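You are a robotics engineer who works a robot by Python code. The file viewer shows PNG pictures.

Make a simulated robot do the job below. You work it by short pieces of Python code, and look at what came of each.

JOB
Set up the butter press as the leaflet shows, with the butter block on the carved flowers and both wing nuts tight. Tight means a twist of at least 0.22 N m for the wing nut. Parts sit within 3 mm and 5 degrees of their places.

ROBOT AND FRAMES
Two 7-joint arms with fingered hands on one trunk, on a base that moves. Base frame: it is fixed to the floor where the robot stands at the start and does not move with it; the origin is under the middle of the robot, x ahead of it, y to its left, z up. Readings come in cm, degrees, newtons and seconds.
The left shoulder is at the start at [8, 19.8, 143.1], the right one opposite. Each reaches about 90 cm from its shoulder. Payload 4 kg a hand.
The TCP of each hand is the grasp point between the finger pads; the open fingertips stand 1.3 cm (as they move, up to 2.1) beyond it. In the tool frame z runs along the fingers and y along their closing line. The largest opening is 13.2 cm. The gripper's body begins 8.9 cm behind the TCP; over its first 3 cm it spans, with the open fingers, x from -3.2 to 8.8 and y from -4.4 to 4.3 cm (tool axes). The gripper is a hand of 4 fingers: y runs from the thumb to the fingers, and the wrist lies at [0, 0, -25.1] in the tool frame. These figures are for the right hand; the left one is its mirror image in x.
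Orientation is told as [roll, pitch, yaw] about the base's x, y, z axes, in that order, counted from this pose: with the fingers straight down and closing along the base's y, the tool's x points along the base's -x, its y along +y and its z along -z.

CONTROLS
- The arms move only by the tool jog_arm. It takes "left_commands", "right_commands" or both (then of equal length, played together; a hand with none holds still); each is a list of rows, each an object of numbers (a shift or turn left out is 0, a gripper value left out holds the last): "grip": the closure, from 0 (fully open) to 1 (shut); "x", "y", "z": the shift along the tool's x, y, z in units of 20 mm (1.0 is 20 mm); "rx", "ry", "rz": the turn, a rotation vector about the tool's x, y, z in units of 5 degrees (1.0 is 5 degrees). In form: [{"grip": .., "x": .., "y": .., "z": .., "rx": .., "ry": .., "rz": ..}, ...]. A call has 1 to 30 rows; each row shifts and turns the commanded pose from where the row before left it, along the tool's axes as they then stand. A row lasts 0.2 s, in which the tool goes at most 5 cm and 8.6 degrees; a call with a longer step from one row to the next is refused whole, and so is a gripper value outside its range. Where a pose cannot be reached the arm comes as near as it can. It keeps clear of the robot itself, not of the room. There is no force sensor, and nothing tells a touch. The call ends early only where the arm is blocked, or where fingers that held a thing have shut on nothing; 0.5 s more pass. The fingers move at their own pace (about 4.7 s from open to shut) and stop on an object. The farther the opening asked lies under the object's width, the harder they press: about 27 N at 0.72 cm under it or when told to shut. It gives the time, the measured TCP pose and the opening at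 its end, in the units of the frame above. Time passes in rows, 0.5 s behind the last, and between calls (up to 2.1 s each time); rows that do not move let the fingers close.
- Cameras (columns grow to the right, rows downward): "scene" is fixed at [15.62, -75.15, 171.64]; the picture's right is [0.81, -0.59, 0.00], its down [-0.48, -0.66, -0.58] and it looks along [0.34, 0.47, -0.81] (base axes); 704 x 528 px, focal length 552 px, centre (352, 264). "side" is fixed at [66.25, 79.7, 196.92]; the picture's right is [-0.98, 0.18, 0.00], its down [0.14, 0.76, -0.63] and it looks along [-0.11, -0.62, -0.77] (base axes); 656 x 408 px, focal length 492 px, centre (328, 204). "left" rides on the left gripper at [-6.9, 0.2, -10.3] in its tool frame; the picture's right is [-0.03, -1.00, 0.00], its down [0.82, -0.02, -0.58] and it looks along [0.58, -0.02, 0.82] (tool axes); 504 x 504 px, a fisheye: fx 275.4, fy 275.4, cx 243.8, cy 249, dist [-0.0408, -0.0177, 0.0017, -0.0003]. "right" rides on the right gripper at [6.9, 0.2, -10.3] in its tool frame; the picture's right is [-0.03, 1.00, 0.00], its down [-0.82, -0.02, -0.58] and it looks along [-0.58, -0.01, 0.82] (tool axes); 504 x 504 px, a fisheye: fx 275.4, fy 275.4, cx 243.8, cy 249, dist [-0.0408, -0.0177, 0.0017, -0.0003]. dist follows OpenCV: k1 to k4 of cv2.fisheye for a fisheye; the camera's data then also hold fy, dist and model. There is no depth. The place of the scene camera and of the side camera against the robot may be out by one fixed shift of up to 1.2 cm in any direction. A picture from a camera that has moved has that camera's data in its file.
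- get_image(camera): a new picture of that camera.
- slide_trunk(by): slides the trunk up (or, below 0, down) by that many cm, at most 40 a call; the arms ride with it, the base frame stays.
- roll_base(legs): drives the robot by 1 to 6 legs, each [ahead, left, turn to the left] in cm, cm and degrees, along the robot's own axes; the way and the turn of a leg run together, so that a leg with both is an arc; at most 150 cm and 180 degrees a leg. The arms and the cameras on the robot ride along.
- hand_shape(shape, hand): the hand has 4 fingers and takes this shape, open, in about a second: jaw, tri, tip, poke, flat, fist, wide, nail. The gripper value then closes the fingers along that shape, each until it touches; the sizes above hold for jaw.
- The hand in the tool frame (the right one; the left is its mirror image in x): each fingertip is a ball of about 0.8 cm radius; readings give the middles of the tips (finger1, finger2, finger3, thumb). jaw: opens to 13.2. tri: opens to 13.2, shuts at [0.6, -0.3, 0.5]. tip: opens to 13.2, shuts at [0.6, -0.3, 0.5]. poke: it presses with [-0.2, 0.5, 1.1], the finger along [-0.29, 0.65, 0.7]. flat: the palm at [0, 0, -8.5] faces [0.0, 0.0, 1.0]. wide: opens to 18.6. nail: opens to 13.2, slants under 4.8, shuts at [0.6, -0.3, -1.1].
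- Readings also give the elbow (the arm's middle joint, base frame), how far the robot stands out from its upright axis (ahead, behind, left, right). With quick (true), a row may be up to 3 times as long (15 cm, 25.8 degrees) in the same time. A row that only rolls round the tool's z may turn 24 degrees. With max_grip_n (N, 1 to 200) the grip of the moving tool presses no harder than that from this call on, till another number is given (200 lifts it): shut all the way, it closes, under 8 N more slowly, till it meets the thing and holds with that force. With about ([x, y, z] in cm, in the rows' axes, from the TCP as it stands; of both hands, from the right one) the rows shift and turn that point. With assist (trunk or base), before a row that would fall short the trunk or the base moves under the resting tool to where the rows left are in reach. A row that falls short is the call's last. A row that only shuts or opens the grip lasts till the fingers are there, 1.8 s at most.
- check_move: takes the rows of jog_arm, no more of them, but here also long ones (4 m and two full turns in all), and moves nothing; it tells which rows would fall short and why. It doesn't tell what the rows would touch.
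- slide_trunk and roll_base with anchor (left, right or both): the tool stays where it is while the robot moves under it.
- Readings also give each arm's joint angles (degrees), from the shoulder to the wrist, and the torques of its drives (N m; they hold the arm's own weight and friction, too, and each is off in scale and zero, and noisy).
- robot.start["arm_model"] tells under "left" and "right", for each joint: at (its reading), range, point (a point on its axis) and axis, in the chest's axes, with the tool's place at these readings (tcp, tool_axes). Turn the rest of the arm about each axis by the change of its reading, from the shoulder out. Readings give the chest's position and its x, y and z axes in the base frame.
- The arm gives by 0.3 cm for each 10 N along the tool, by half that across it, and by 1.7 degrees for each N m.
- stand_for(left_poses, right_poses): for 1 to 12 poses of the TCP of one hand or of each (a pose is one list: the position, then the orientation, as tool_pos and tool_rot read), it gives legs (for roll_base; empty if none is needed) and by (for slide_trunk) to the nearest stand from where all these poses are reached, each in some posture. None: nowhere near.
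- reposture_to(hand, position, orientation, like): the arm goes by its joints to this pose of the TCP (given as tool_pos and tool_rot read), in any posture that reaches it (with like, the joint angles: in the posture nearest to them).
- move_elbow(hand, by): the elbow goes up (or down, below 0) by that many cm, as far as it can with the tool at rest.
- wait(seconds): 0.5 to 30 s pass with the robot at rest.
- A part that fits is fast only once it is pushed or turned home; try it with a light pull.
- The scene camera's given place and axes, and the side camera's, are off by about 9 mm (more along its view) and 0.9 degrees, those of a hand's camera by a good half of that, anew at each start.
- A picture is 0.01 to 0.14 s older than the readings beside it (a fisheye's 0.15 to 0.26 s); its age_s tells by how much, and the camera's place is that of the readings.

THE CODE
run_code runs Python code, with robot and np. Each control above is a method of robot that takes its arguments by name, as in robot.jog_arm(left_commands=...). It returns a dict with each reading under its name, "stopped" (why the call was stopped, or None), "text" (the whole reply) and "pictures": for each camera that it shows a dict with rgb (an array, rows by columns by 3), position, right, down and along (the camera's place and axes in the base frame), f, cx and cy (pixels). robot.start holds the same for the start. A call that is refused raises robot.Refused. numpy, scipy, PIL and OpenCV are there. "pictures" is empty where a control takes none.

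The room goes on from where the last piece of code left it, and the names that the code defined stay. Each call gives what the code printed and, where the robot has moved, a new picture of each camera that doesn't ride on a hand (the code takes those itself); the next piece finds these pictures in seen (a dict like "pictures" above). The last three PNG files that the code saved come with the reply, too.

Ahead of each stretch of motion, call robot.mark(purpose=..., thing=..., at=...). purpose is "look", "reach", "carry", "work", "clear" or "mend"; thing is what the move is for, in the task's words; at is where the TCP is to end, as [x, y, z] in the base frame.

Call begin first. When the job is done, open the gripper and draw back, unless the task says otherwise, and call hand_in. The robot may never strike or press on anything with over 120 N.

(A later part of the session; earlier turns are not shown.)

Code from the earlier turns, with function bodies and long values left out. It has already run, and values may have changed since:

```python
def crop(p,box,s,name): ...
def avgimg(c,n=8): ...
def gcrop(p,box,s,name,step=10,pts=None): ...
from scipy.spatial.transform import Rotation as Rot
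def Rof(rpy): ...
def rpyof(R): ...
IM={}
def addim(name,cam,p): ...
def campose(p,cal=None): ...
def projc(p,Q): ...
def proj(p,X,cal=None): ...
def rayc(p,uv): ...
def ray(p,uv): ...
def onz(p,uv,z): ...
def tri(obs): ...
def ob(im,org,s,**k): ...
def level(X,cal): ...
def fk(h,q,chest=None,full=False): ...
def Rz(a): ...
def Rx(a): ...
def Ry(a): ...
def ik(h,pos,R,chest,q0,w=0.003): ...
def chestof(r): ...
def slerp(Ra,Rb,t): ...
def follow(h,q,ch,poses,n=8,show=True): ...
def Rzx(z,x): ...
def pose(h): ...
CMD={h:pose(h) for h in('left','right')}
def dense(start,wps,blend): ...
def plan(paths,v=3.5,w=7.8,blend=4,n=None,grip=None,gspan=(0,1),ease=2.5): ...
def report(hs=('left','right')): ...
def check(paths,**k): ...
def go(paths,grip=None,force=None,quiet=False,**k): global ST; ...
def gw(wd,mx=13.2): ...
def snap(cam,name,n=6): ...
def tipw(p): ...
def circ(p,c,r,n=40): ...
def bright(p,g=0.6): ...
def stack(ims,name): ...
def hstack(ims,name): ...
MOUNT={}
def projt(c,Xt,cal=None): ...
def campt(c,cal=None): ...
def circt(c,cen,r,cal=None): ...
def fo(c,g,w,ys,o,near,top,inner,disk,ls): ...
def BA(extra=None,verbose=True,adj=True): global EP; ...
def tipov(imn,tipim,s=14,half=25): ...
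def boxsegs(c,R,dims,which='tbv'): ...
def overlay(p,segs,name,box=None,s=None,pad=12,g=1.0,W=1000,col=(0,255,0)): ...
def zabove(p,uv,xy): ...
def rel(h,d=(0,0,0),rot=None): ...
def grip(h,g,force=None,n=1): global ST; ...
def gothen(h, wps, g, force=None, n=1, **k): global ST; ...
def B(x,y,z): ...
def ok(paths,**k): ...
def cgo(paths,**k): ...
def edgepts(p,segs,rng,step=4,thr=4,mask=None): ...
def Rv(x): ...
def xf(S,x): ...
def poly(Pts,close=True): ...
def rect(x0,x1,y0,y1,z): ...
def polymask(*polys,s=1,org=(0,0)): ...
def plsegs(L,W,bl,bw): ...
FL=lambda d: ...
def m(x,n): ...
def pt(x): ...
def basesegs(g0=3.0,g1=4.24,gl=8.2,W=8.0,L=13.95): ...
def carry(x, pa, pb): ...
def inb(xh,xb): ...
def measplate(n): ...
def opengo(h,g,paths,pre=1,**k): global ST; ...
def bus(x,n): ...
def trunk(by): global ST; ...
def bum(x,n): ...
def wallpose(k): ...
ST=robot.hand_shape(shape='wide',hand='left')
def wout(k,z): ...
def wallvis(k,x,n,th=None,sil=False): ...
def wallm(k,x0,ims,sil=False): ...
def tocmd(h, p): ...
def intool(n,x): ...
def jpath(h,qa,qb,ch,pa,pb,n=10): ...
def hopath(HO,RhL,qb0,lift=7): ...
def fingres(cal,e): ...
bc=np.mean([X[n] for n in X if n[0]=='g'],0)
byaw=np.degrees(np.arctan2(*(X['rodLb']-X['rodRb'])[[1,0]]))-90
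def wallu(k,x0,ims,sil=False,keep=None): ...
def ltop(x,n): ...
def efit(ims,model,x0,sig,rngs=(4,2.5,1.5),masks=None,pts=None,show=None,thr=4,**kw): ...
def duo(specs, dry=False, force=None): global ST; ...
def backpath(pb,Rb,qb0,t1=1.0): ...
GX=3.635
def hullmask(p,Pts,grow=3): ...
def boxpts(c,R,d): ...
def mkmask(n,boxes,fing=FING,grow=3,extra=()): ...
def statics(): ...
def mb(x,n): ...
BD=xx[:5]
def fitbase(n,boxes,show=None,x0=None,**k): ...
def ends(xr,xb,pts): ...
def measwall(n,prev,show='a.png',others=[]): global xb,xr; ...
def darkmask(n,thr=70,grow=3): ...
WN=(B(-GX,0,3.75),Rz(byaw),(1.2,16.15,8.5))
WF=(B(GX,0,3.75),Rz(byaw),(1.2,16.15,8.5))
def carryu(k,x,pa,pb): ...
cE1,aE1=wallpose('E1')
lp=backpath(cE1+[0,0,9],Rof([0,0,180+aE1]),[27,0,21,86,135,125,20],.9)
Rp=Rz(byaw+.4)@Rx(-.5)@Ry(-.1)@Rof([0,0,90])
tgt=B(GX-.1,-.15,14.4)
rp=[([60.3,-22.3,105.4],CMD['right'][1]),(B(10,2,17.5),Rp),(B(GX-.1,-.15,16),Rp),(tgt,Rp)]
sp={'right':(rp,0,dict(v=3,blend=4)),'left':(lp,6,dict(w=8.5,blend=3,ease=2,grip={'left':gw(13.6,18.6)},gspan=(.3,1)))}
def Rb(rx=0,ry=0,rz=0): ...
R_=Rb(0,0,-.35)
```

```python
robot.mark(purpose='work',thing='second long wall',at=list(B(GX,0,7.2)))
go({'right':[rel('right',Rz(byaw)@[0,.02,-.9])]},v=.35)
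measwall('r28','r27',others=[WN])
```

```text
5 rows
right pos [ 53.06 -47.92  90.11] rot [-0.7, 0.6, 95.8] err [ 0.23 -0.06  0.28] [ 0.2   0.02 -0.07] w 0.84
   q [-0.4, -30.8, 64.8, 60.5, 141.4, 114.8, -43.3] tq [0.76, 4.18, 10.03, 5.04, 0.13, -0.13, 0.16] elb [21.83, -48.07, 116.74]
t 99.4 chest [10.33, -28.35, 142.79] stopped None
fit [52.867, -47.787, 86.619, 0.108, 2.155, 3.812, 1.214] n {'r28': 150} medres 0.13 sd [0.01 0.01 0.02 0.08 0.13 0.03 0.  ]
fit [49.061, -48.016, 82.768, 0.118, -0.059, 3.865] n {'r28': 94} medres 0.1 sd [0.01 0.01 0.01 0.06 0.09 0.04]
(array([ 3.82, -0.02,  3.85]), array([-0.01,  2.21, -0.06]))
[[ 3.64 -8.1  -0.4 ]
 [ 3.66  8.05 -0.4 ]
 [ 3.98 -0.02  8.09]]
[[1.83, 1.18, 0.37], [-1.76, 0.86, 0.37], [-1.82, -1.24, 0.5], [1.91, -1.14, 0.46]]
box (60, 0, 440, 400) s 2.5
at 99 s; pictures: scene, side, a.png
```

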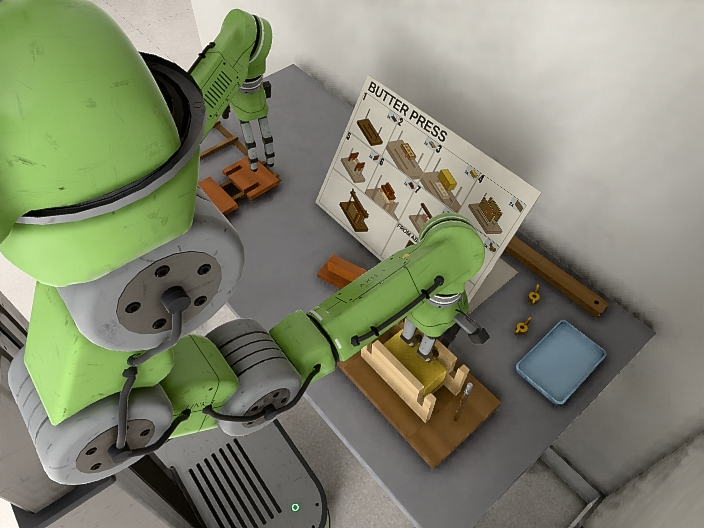

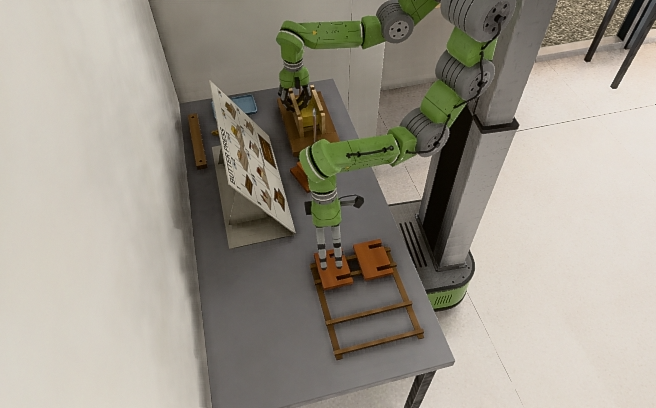

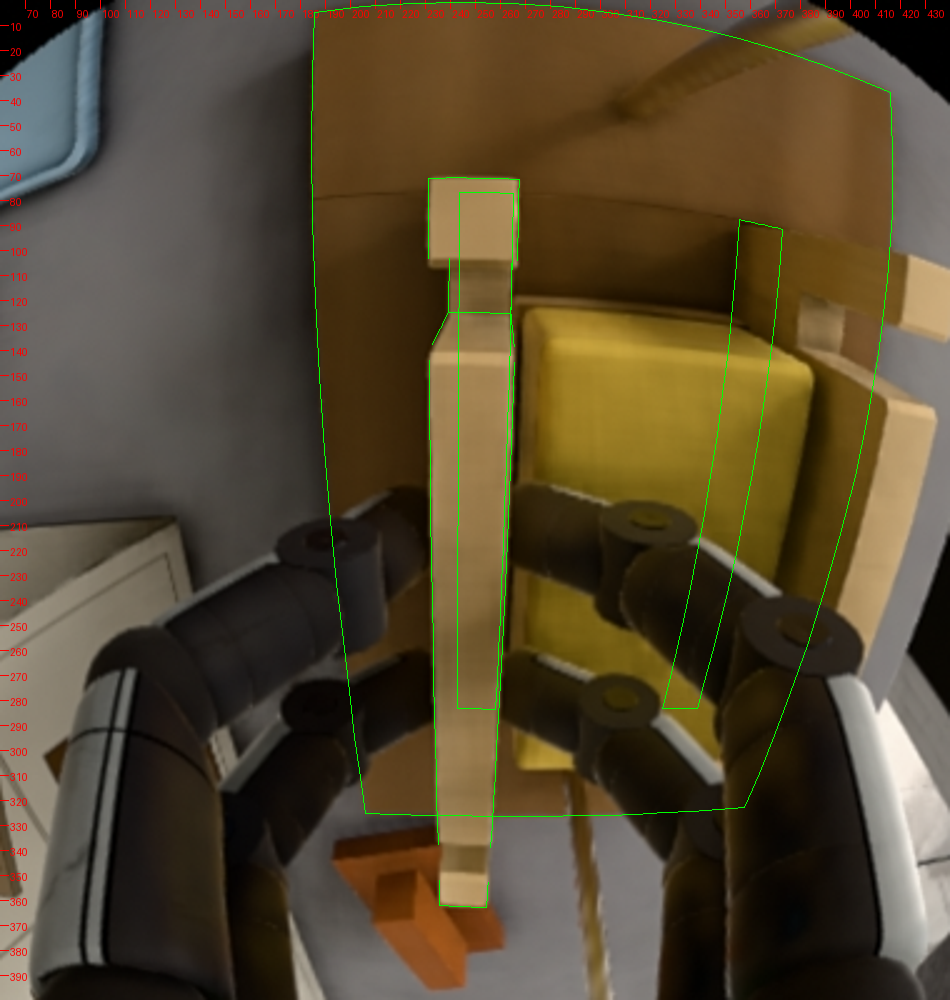

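```python
go({'right':[rel('right',Rz(byaw)@[-.25,0,.1])]},v=.35)
p=snap('left','l15'); print(ST['left_fingertips'])
x1=np.r_[cE1-[0,0,.6],0,0,aE1]
xw=efit(['l15'],wallm('E',x1,['l15']),x1,[.3,.3,.3,.2,.2,1],rngs=(6,3,1.5)); print(x1)
g=(xw[:3]+x1[:3])/2+[-.6,0,.35]
robot.mark(purpose='clear',thing='second long wall',at=[56,-46,106])
opengo('right',gw(3.0),{'right':[(B(GX,0,14),CMD['right'][1]),([56,-46,106],Rof([0,0,byaw+95]))],'left':[(g+[0,0,5],Rof([0,0,180+aE1])),(g,Rof([0,0,180+aE1]))]},blend=3,v=2.3)
p=snap('left','l16')
xw=efit(['l16'],wallm('E',xw,['l16']),xw,[.3,.3,.3,.2,.2,1],rngs=(8,4,2,1.5),show='a.png',box=(0,100,504,400))
print(intool('l16',xw))
p=snap('right','r29')
xb=fitbase('r29',[WN,WF])
mkb=mkmask('r29',statics())
for sx in(-1,1):
    x0=np.r_[xf([sx*GX,0,3.8],xb),xb[3:]]
    xn=efit(['r29'],wallu('L',x0,['r29']),x0,[.2,.2,.3,.2,1,.5],masks={'r29':mkb if sx<0 else mkmask('r29',[])})
    print(ends(xn,xb,[(0,-8.075,4.25),(0,8.075,4.25)]))
gcrop(p,(200,10,400,260),5,'b.png')
```

```text
3 rows
right pos [ 52.84 -47.99  90.09] rot [-0.7, 0.6, 95.8] err [ 0.26 -0.11  0.16] [ 0.2   0.02 -0.07] w 0.84
   q [-0.4, -31.5, 65.0, 61.1, 141.4, 114.8, -43.3] tq [0.49, 3.61, 10.1, 4.9, 0.05, 0.25, 0.2] elb [21.88, -47.86, 116.62]
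t 100.2 chest [10.41, -28.31, 142.78] stopped None
[[-1.8, 7.6, 0.41], [1.79, 7.58, 0.4], [1.77, -7.48, 0.41], [-1.93, -7.6, 0.41]]
fit [51.857, 11.147, 81.941, 0.002, 0.067, 3.905] n {'l15': 207} medres 0.16 sd [0.01 0.   0.02 0.14 0.14 0.07]
[51.82 11.14 82.    0.    0.    4.23]
right pos [ 56.09 -46.1  106.04] rot [-0.1, -0.1, 98.8] err [ 0.09 -0.1   0.04] [ 0.11 -0.08 -0.03] w 2.94
   q [-2.7, -29.0, 89.3, 52.1, 120.8, 146.9, -65.3] tq [0.39, 7.81, 12.72, 5.64, 0.04, 0.02, 0.22] elb [26.18, -47.49, 122.71]
left pos [51.48 11.01 82.33] rot [-0.1, 0.3, -175.6] err [ 0.24 -0.13  0.01] [ 0.12 -0.29  0.17] w 13.37
   q [30.4, 2.2, 10.5, 78.5, 144.2, 110.8, 27.9] tq [-0.03, 8.71, 9.3, 7.09, -0.09, 0.19, -0.15] elb [25.01, -4.61, 110.38]
t 104.3 chest [10.39, -28.18, 142.79] stopped None
fit [51.855, 11.169, 82.042, 0.041, 0.471, 4.026] n {'l16': 374} medres 0.35 sd [0.   0.   0.   0.07 0.06 0.04]
box (0, 100, 504, 400) s 3
(array([ 0.38, -0.13,  0.29]), array([[ 1.  ,  0.01,  0.01],
       [ 0.01, -1.  , -0.  ],
       [ 0.01,  0.  , -1.  ]]))
fit [49.099, -47.898, 82.523, 0.013, 0.001, 3.809] n {'r29': 82} medres 0.11 sd [0.01 0.02 0.03 0.09 0.1  0.07]
fit [45.453, -48.008, 85.871, 0.026, 2.906, 4.022] n {'r29': 34} medres 0.16 sd [0.05 0.03 0.13 0.16 0.4  0.19]
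[[-3.4  -7.94  7.59]
 [-3.46  8.21  7.59]]
fit [52.716, -47.59, 86.792, 0.02, 0.104, 3.713] n {'r29': 99} medres 0.12 sd [0.02 0.03 0.17 0.16 0.11 0.09]
[[ 3.62 -8.01  8.52]
 [ 3.65  8.14  8.52]]
at 104 s; pictures: scene, side, a.png, b.png
```

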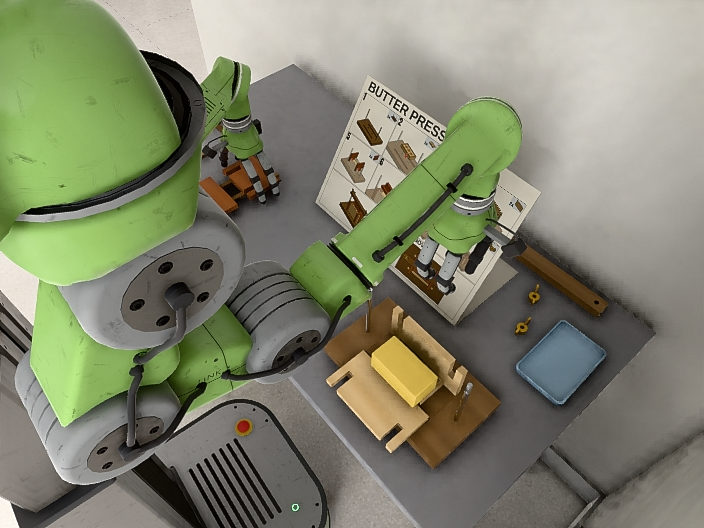

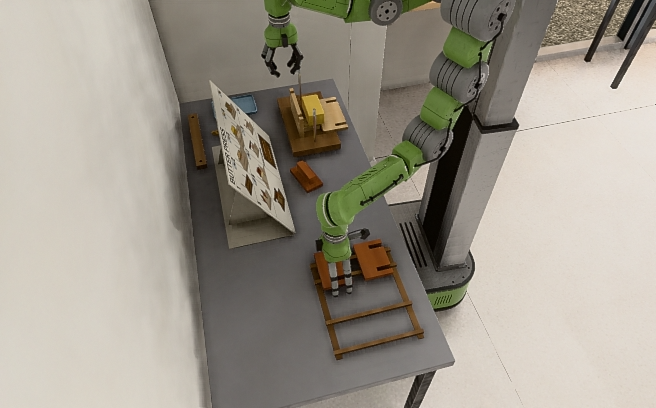

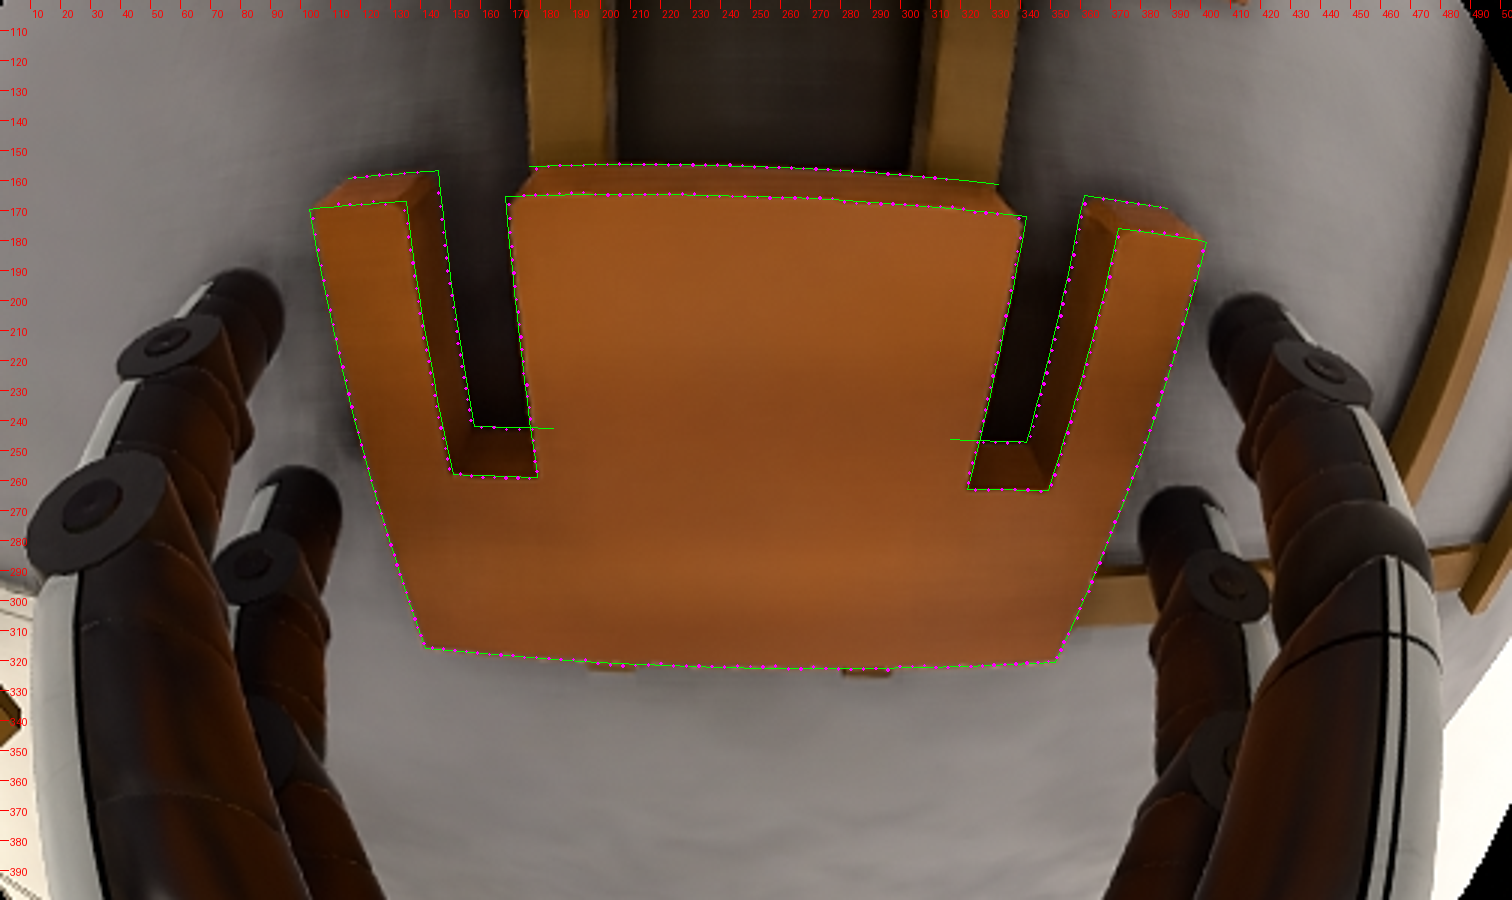

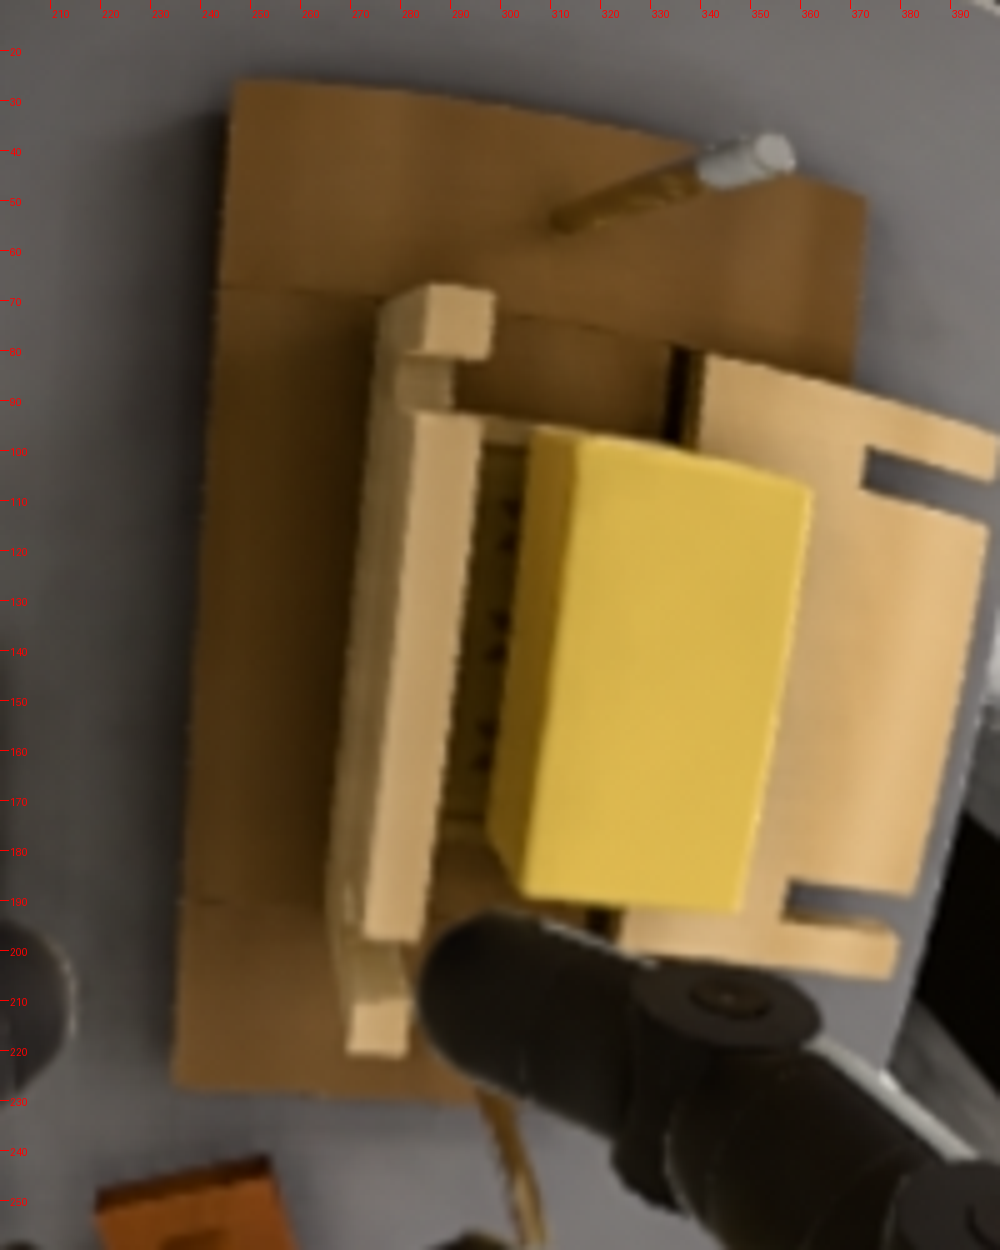

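```python
ts=[];Rs=[]
for c in('left','right'):
    ts=[];Rs=[]
    for n,p in IM.items():
        if p['cam']==c:
            tp,tR=p['tool']; R=np.array([p['right'],p['down'],p['along']]).T; ts.append(tR.T@(p['position']-tp)); Rs.append(tR.T@R)
    print(c,np.mean(ts,0),np.std(ts,0),MOUNT[c][0],np.degrees((Rot.from_matrix(np.array(Rs)).mean()*Rot.from_matrix(MOUNT[c][1]).inv()).as_rotvec()))
def intool(n,x):
    t,R=campose(IM[n]); tc,Rc=campt(IM[n]['cam']); D=Rc@R.T
    return tc+D@(np.array(x[:3])-t),D@Rv(x[3:6])
for n,x in dict(r17=[56.938,-22.108,102.089],r21=[45.679,-48.27,86.586],r23=[56.718,-22.261,101.517],r24=[56.673,-22.191,102.095],r28=[52.867,-47.787,86.619]).items(): print(n,intool(n,np.r_[x,0,0,0])[0])
snap('scene','s8');snap('side','d8')
x0=np.r_[B(-7.9,0,.6),0,0,byaw]
bux=(B(-1.4,0,3.85),Rz(byaw),(5.4,10.4,4.5))
mk_={n:mkmask(n,[bux],grow=2) for n in('s8','d8','r29')}
xf2=efit(['s8','r29','d8'],wallm('L',x0,['s8','r29','d8']),x0,[.5,.5,.1,.3,2,2],rngs=(4,3,2,1.5),masks=mk_,show='a.png',box=(315,335,450,465))
print(inb(xf2,np.r_[bc,0,0,byaw]))
def bt(x,n):
    L,W,H=10.32,5.34,4.5; S=rect(-W/2,W/2,-L/2,L/2,0)
    if n=='r29': S+=poly([(W/2,-L/2,-H),(W/2,L/2,-H)],False)
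    if n=='s8': S+=poly([(-W/2,L/2,-H),(-W/2,-L/2,-H),(W/2,-L/2,-H)],False)
    return xf(S,x)
xbt=efit(['r29','s8'],bt,np.r_[B(-1.4,0,6.05),0,0,byaw],[.5,.5,.1,.1,.5,2],rngs=(5,3,2,1.5),show='b.png')
print(inb(xbt,np.r_[bc,0,0,byaw]),inb(xbt,xb))
```

```text
left [ -6.95   0.16 -10.36] [0.08 0.07 0.08] [ -6.93   0.26 -10.32] [-0.01  0.02  0.04]
right [  6.96   0.17 -10.33] [0.07 0.08 0.07] [  6.84   0.15 -10.27] [-0.    0.04 -0.02]
r17 [-0.19  0.01  3.71]
r21 [-0.19 -0.02  3.72]
r23 [-0.3   0.15  4.05]
r24 [-0.34  0.02  3.51]
r28 [-0.34  0.06  3.48]
fit [41.318, -48.451, 83.291, 0.162, -0.356, 4.261] n {'s8': 87, 'r29': 98, 'd8': 36} medres 0.14 sd [0.01 0.01 0.02 0.15 0.39 0.1 ]
box (315, 335, 450, 465) s 8
(array([-7.84,  0.09,  0.53]), array([ 0.16, -0.36,  0.43]))
fit [47.237, -48.328, 88.663, 0.022, 0.382, 4.16] n {'r29': 27, 's8': 58} medres 0.29 sd [0.02 0.02 0.05 0.08 0.3  0.26]
box (283, 82, 374, 205) s 8
(array([-1.93, -0.18,  5.91]), array([0.02, 0.38, 0.33])) (array([-1.89, -0.3 ,  6.14]), array([0.01, 0.38, 0.35]))
at 104 s; pictures: a.png, b.png
```

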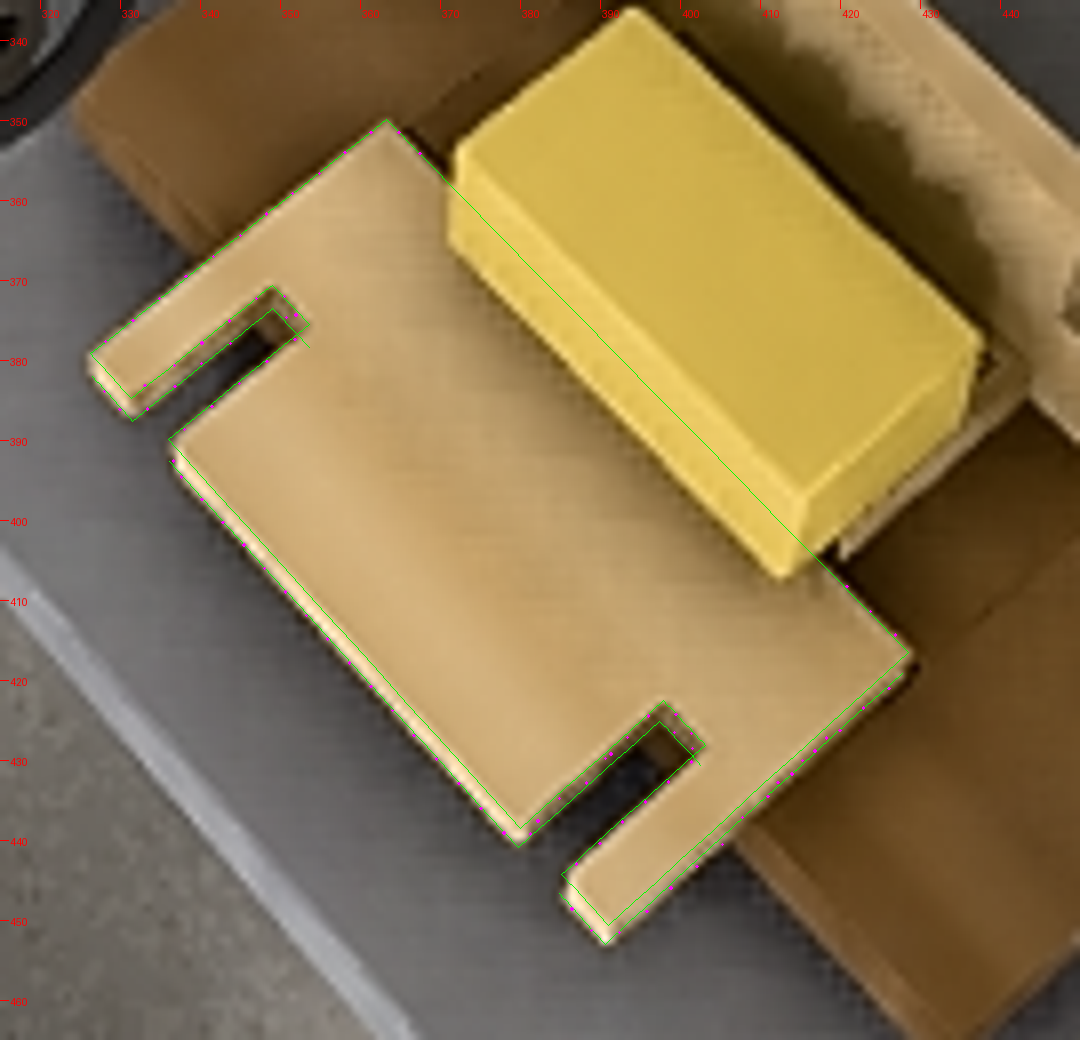

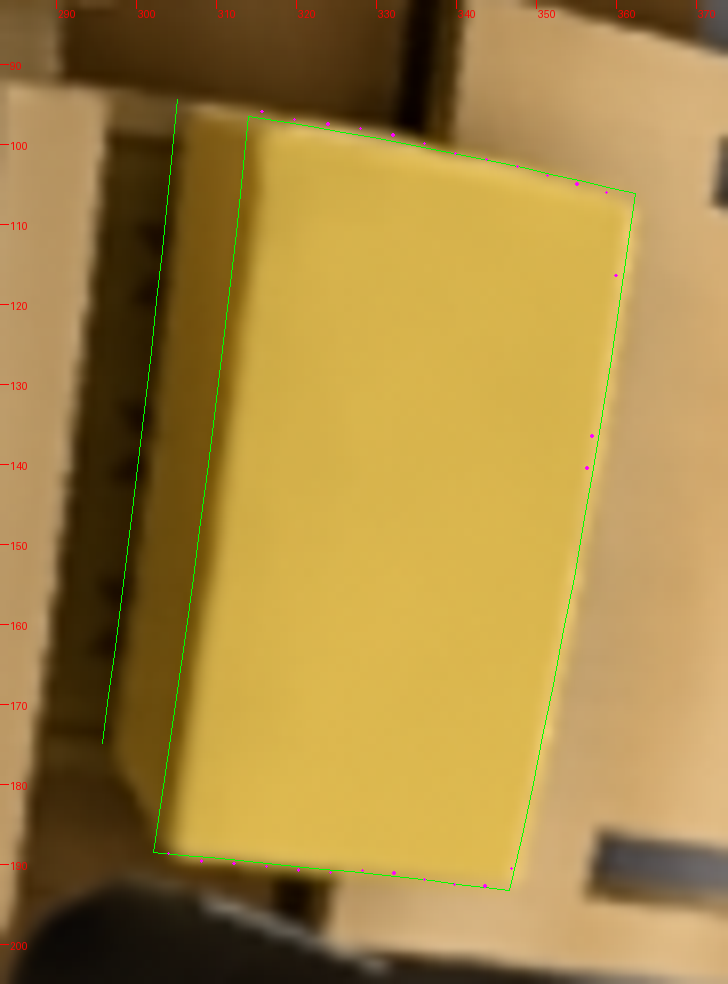

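```python
MOUNT['left']=(np.array([-6.955,.165,-10.345]),MOUNT['left'][1]); MOUNT['right']=(np.array([6.955,.165,-10.345]),MOUNT['right'][1])
X=BA(level,verbose=['ba','nu','ro'])
bc=np.mean([X[n] for n in X if n[0]=='g'],0); byaw=3.82; print(bc)
WN=(B(-GX,0,3.8),Rz(byaw),(1.2,16.15,8.5)); WF=(B(GX,0,3.8),Rz(byaw),(1.2,16.15,8.5))
g=B(-1.95-.45-.1,-.2,5.35); Rg=Rof([0,0,byaw+.3])
robot.mark(purpose='mend',thing='butter block',at=list(g))
Rl=Rof([0,0,184.2])
sp={'right':([(B(-2.5,-.2,17),Rof([0,0,byaw+3])),(B(-2.5,-.2,12),Rg),(g+[0,0,3],Rg)],0,dict(v=2.5,w=7,blend=2,grip={'right':gw(12.4)})),
    'left':([rel('left',(0,0,9)),([42,-18,100],Rl)],0,dict(v=3,blend=5,grip={'left':0.},gspan=(.3,1)))}
duo(sp)
p=snap('right','r30')
overlay(p,np.vstack([boxsegs(xbt[:3]-[0,0,2.15],Rv(xbt[3:]),(5.34,10.32,4.5),'t'),xf(basesegs(*BD),np.r_[bc,0,0,byaw])]),'a.png',box=(0,0,504,430),s=3)
```

```text
scene [ 0.34 -0.14 -0.25  0.7   0.46  0.45] +- [0.16 0.21 0.15 0.11 0.08 0.07]
side [ 0.17  0.63  1.22 -0.44  0.13  0.19] +- [0.32 0.33 0.23 0.13 0.13 0.1 ]
left [-0.17 -0.3   1.4  -0.17 -0.48 -0.1 ] +- [0.03 0.05 0.06 0.12 0.11 0.06]
right [-0.18 -0.29 -0.25  0.21 -0.33 -0.17] +- [0.03 0.05 0.06 0.1  0.1  0.06]
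EP [ 0.47  0.78  0.79  0.92  6.89 -1.79  5.66 -1.64] res [  0.1   0.1   2.6   0.3  -0.9  -0.5  -0.6   0.5   0.4   0.4  -0.3   0.8  -1.7   0.2   0.3  -0.9   0.6  -0.1   0.3  -0.6  -0.7  -0.5  -2.    0.5   1.1   0.7
  -0.6   0.   -0.3   0.7   0.5  -0.    0.1   1.2 -23.6  -1.9   0.1   0.7   1.    0.5   0.5  -0.7  -0.7   0.7  -0.4  -0.2  -0.5  -0.1  -0.   -0.1  -0.3]
right0 [ 0.05 -0.03 -0.02 -0.03  0.16 -0.11]
left0 [-0.02  0.02  0.06  0.06 -0.05  0.05]
r4 [-0.01  0.06  0.02 -0.03 -0.05 -0.07]
r14 [-0.   -0.01 -0.09 -0.01 -0.02  0.04]
r1 [-0.06 -0.06  0.08 -0.    0.06  0.05]
r2 [ 0.09  0.15 -0.18 -0.03 -0.04 -0.04]
r8 [ 0.61  0.33  0.18  0.42  0.   -0.15]
r9 [ 0.09 -0.05  0.02  0.16  0.11 -0.09]
l6 [ 0.04  0.01  0.09  0.03  0.04 -0.08]
l1 [ 0.   -0.01 -0.03 -0.08  0.02 -0.02]
l2 [ 0.03 -0.07 -0.02 -0.06  0.02  0.07]
barL [ 85.82 -36.15  81.66] {'side0': 0.0, 'r8': 0.1, 'r9': 0.1}
barR [ 88.08 -57.93  81.66] {'scene0': 0.2, 'right0': 0.2, 'side0': 0.2, 'r8': 0.1, 'r9': 0.2, 'r14': 0.5}
nut1 [ 80.11 -49.51  80.82] {'r8': 0.4, 'r9': 0.3, 'scene0': 0.1, 'r14': 0.2}
nut2 [ 72.95 -52.94  80.88] {'r8': 0.1, 'r9': 0.1, 'scene0': 0.1, 'r14': 0.1}
rodLb [ 48.48 -36.96  82.83] {'scene0': 0.4, 'right0': 0.1, 'left0': 0.1, 'r1': 0.2, 'r8': 0.2, 'r14': 0.5}
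rodLt [ 48.5  -36.94  96.35] {'scene0': 0.7, 'right0': 0.3, 'r1': 0.1}
rodRb [ 49.96 -58.93  82.78] {'scene0': 0.2, 'right0': 0.4, 'side0': 0.3, 'r4': 0.5, 'r8': 0.4, 'r9': 0.4, 'r14': 0.8}
rodRt [ 49.91 -58.83  96.56] {'scene0': 0.1, 'side0': 0.2, 'r14': 0.1}
[ 49.19 -47.94  82.75]
{'right': 19, 'left': 16}
right pos [ 46.88 -48.48  90.94] rot [-0.1, -0.1, 4.1] err [ 0.18 -0.17 -0.16] [-0.09 -0.11 -0.02] w 12.43
   q [0.7, -31.4, 42.9, 91.6, 133.4, 129.3, 38.7] tq [0.23, 2.99, 9.35, 5.89, -0.01, 0.11, 0.17] elb [16.25, -48.07, 112.73]
left pos [ 42.02 -18.18  99.9 ] rot [-0.1, 0.4, -175.6] err [ 0.02 -0.18 -0.1 ] [ 0.13 -0.39  0.2 ] w 18.5
   q [-22.0, -46.0, 63.2, 96.5, 118.1, 149.9, 54.5] tq [0.37, 2.48, 9.6, 6.59, 0.01, 0.14, -0.11] elb [14.37, -7.25, 115.91]
t 109.2 chest [10.1, -28.2, 142.68] stopped None
box (0, 0, 504, 430) s 3
at 109 s; pictures: scene, side, a.png
```

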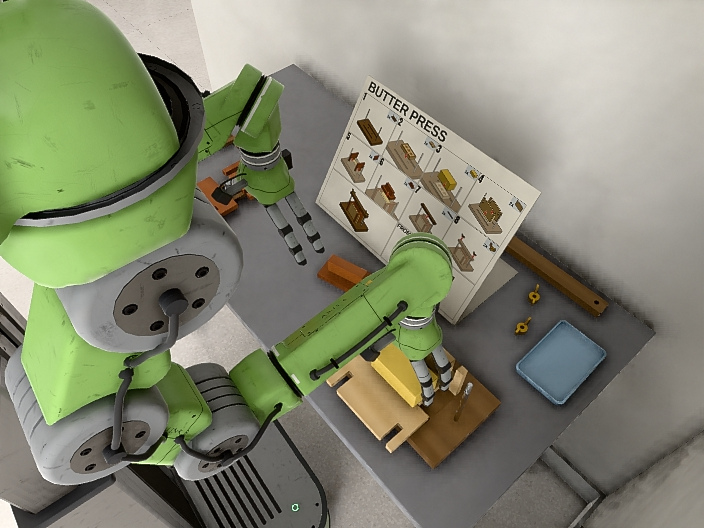

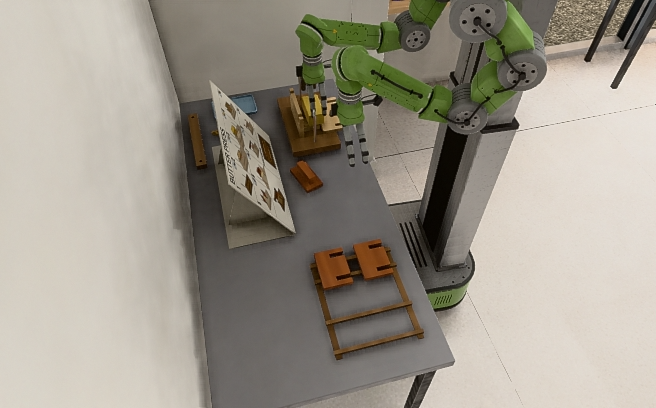

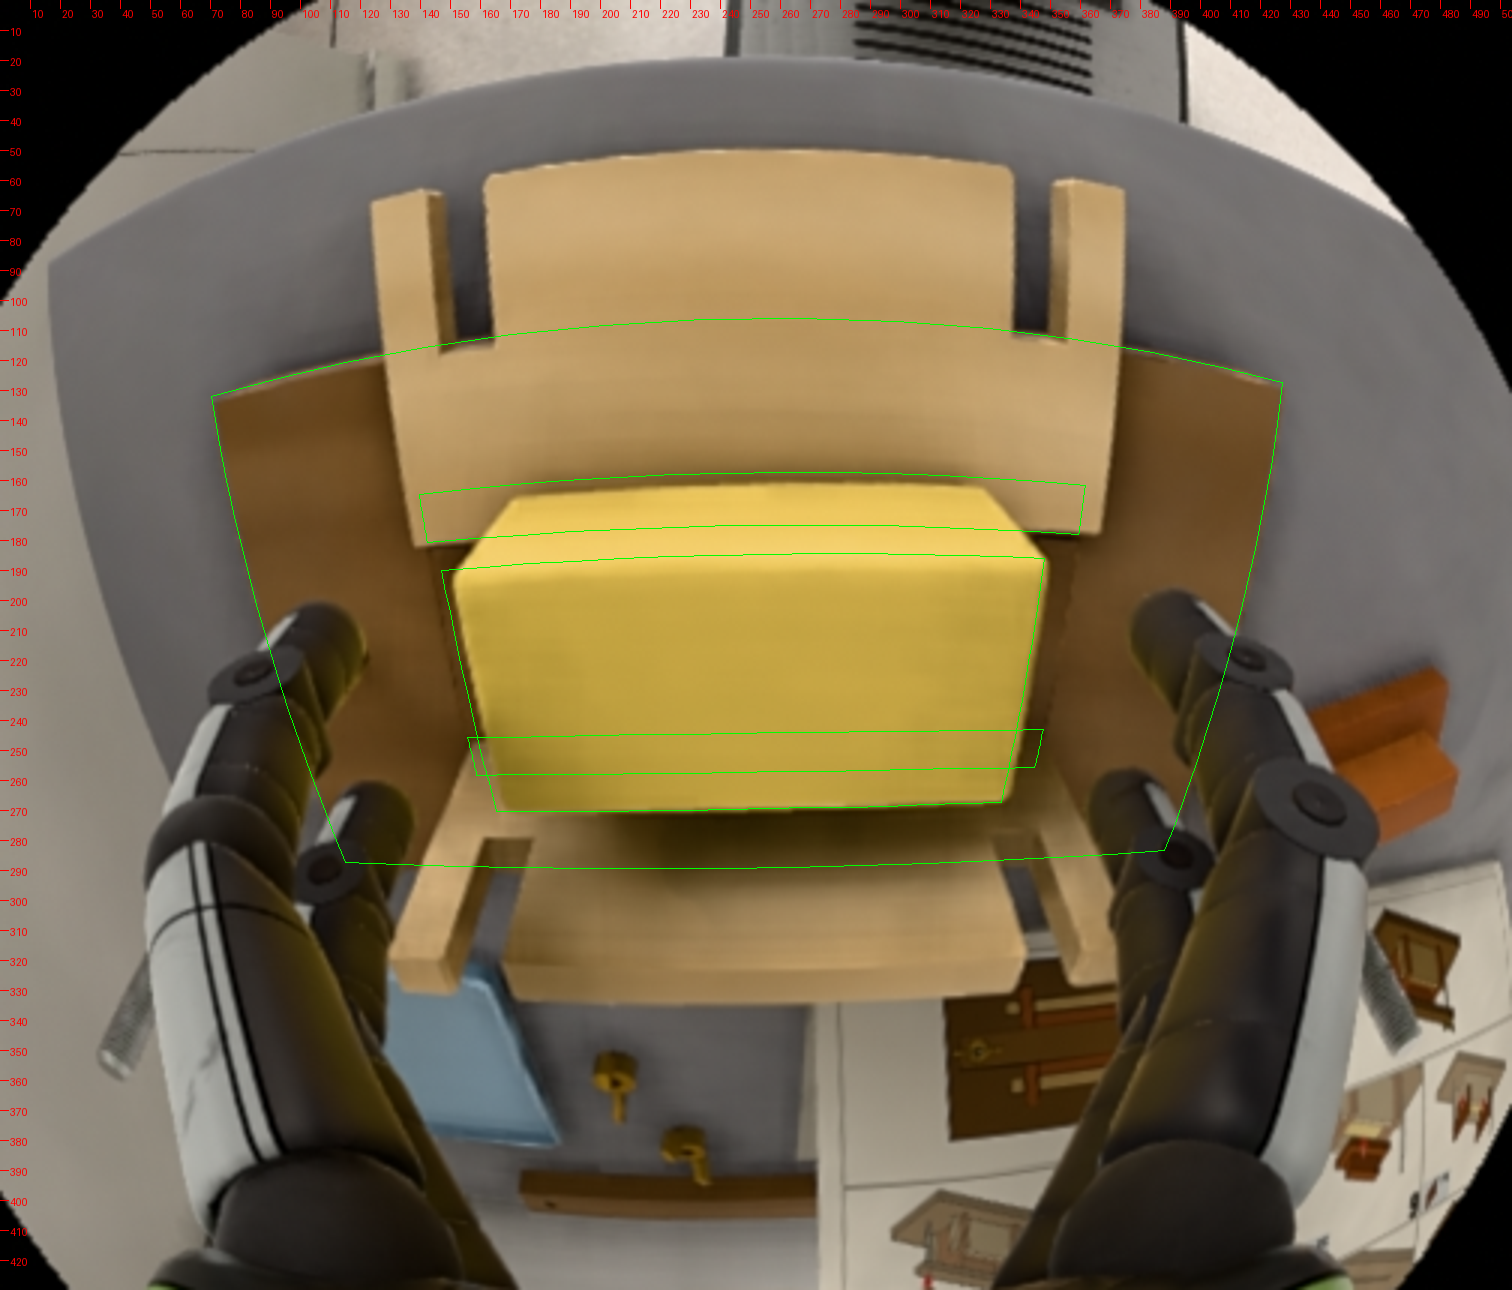

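```python
FOPEN=[[(440,590),(280,590),(190,690),(120,850),(120,1300),(520,1300),(400,1000),(400,900),(470,830),(470,760),(350,760),(440,690)],[(1060,580),(1210,580),(1310,660),(1400,820),(1400,1300),(1000,1300),(1100,1000),(1100,900),(1030,820),(1030,750),(1160,750),(1060,680)]]
xb=fitbase('r30',[WF,(B(-7.85,.1,.6),Rz(byaw),(8.5,16.15,1.2)),(B(-1.9,-.1,3.85),Rz(byaw),(5.4,10.4,4.5))],fing=FOPEN)
def bt2(x,n):
    L,W,H=x[6:9]
    S=poly([(-W/2,-L/2,-H),(-W/2,-L/2,0),(W/2,-L/2,0),(W/2,L/2,0),(-W/2,L/2,0),(-W/2,L/2,-H)])
    return xf(S,x)
def bot(x): return np.array([(inb(x,xb)[0][2]-x[8]-1.65)*30])
xbt=efit(['r30'],bt2,np.r_[xf([-1.85,-.1,6.05],xb),xb[3:],10.3,5.33,4.4],[.5,.5,.2,.05,.05,2,.05,.03,.1],rngs=(6,3,2,1.5),show='a.png',pts=bot,thr=2.5)
print(inb(xbt,xb),intool('r30',xbt)[0])
xf3=efit(['r30'],wallm('L',xf2,['r30']),xf2,[.3,.3,.2,.3,1,1],rngs=(6,3,2,1.5),masks={'r30':mkmask('r30',[(B(-1.9,-.1,3.85),Rz(byaw),(5.4,10.4,4.5))],fing=FOPEN,grow=5)}); print('fallen',inb(xf3,xb))
x0=np.r_[xf([GX,0,3.8],xb),xb[3:]]
xn=efit(['r30'],wallu('L',x0,['r30']),x0,[.2,.2,.3,.2,1,.5],masks={'r30':mkmask('r30',[(B(-1.9,-.1,3.85),Rz(byaw),(5.4,10.4,4.5))],fing=FOPEN,grow=5)},show='b.png'); print('far',inb(xn,xb),ends(xn,xb,[(0,-8.075,4.25),(0,8.075,4.25)]))
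```

```text
fit [49.145, -47.913, 82.763, 0.003, -0.007, 3.805] n {'r30': 63} medres 0.08 sd [0.01 0.02 0.02 0.1  0.1  0.04]
fit [47.328, -48.182, 88.715, 0.011, -0.001, 4.424, 10.291, 5.264, 4.323] n {'r30': 136} medres 0.18 sd [0.01 0.01 0.03 0.04 0.04 0.08 0.02 0.02 0.03]
box (138, 149, 361, 283) s 4
(array([-1.83, -0.15,  5.95]), array([0.01, 0.01, 0.62])) [-0.39  0.1   2.24]
fit [41.535, -48.399, 83.457, 0.141, -0.245, 4.273] n {'r30': 202} medres 0.11 sd [0.   0.01 0.01 0.17 0.2  0.05]
fallen (array([-7.63,  0.02,  0.69]), array([ 0.14, -0.24,  0.47]))
fit [52.862, -47.633, 86.609, 0.11, 0.23, 3.825] n {'r30': 148} medres 0.22 sd [0.02 0.01 0.01 0.13 0.27 0.17]
box (116, 229, 391, 347) s 4
far (array([3.73, 0.03, 3.85]), array([0.11, 0.24, 0.02])) [[ 3.75 -8.05  8.08]
 [ 3.74  8.1   8.11]]
at 109 s; pictures: a.png, b.png
```

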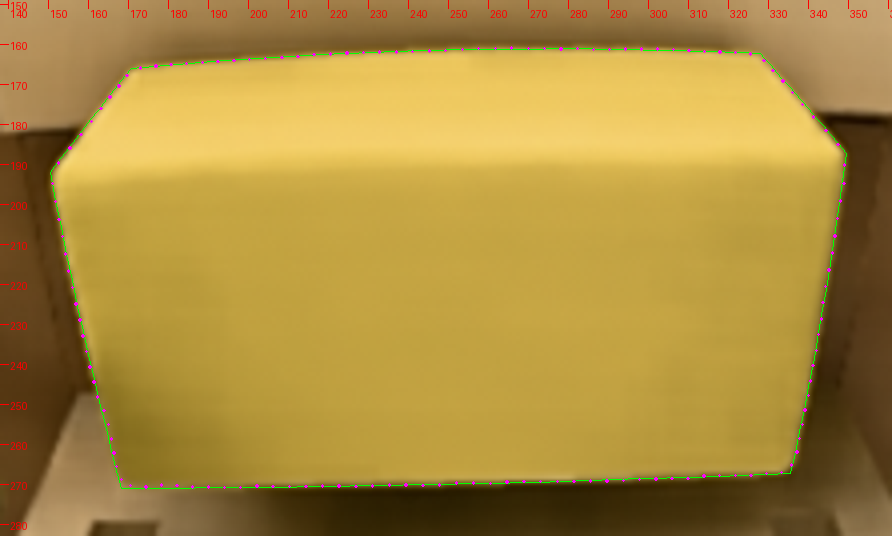

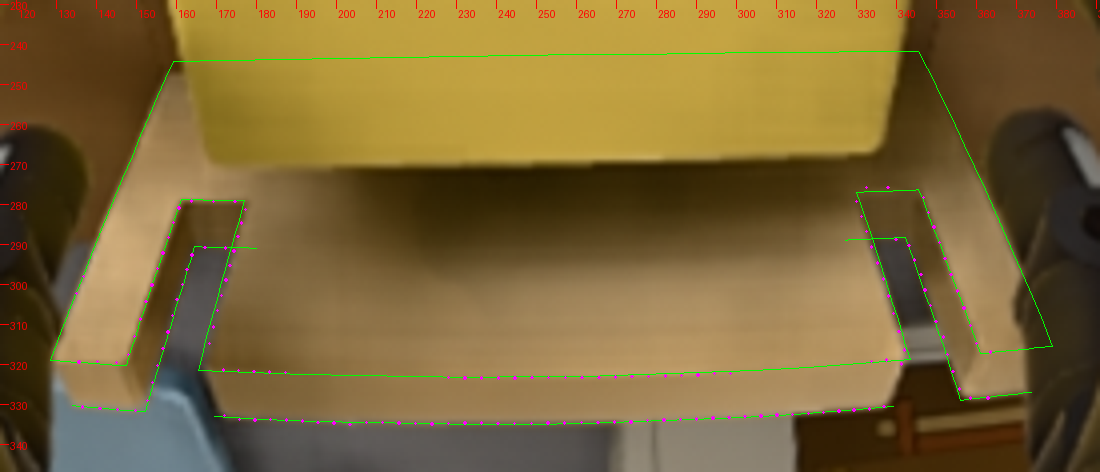

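```python
gothen('right',[rel('right',Rz(byaw)@[0,.1,-3.0],Rz(.3))],1.0,force=10,v=1)
def measbut(n,guess):
    global xb,xbt
    p=snap('right',n)
    xb=fitbase(n,[WF,(B(-7.7,.1,.6),Rz(byaw),(8.5,16.15,1.2)),(B(-1,-.1,3.85),Rz(byaw),(7.4,10.4,4.5))],fing=FOPEN)
    xbt=efit([n],bt2,np.r_[guess(),10.3,5.28,4.35],[.3,.3,.3,.3,1,2,.001,.001,.001],rngs=(8,4,2,1.5),show='a.png',thr=2.5,box=(20,60,484,400))
    print(inb(xbt,xb),intool(n,xbt)[0])
measbut('r31',lambda:np.r_[xf([-1.83,-.15,5.95],xb),xb[3:]+[0,0,.6]])
assert ST['right_gripper_width']>9
robot.mark(purpose='mend',thing='butter block',at=list(B(-.4,0,5.4)))
d,a_=inb(xbt,xb)
go({'right':[rel('right',(0,0,.45)),rel('right',Rz(byaw)@[-d[0]-.15,-d[1],.45],Rz(-a_[2]))]},v=.6,blend=.2)
x_=xbt.copy()
measbut('r32',lambda:carry(x_,'r31','r32'))
```

```text
right pos [ 46.83 -48.19  88.05] rot [-0.1, -0.1, 4.1] err [ 0.13  0.02 -0.05] [-0.09 -0.11 -0.32] w 10.09
   q [0.4, -29.2, 37.9, 90.2, 137.6, 122.4, 43.3] tq [0.29, 3.18, 9.69, 5.52, -0.04, 0.09, 0.18] elb [15.89, -47.98, 112.09]
t 112.5 chest [10.1, -28.19, 142.68] stopped None
   tips [[1.71, 5.68, 0.62], [-1.75, 5.66, 0.59], [-1.77, -5.8, 0.63], [1.9, -5.79, 0.59]]
fit [49.15, -48.047, 82.695, -0.009, -0.023, 3.843] n {'r31': 64} medres 0.1 sd [0.01 0.02 0.01 0.1  0.1  0.04]
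fit [47.385, -48.301, 88.611, -0.05, -0.278, 4.396, 10.3, 5.28, 4.35] n {'r31': 153} medres 0.12 sd [0.01 0.01 0.01 0.14 0.21 0.1  0.   0.   0.  ]
box (20, 60, 484, 400) s 3
(array([-1.78, -0.14,  5.92]), array([-0.04, -0.25,  0.55])) [-0.48 -0.07 -0.66]
6 rows
right pos [ 48.43 -47.99  88.5 ] rot [-0.1, 0.1, 3.6] err [ 0.12 -0.03 -0.05] [-0.11  0.09 -0.27] w 10.04
   q [-0.1, -26.2, 38.3, 87.6, 136.6, 124.1, 43.3] tq [-0.29, 4.43, 10.22, 6.07, 0.13, 0.02, 0.24] elb [17.69, -48.14, 111.86]
t 114.1 chest [10.13, -28.21, 142.68] stopped None
fit [49.275, -47.867, 82.739, 0.005, -0.037, 3.914] n {'r32': 80} medres 0.16 sd [0.01 0.02 0.01 0.1  0.09 0.04]
fit [48.945, -48.008, 89.084, -0.165, -0.648, 3.866, 10.3, 5.28, 4.35] n {'r32': 149} medres 0.18 sd [0.01 0.01 0.01 0.14 0.22 0.11 0.   0.   0.  ]
box (20, 60, 484, 400) s 3
(array([-0.33, -0.12,  6.35]), array([-0.17, -0.61, -0.05])) [-0.47 -0.08 -0.63]
at 114 s; pictures: scene, side, a.png
```

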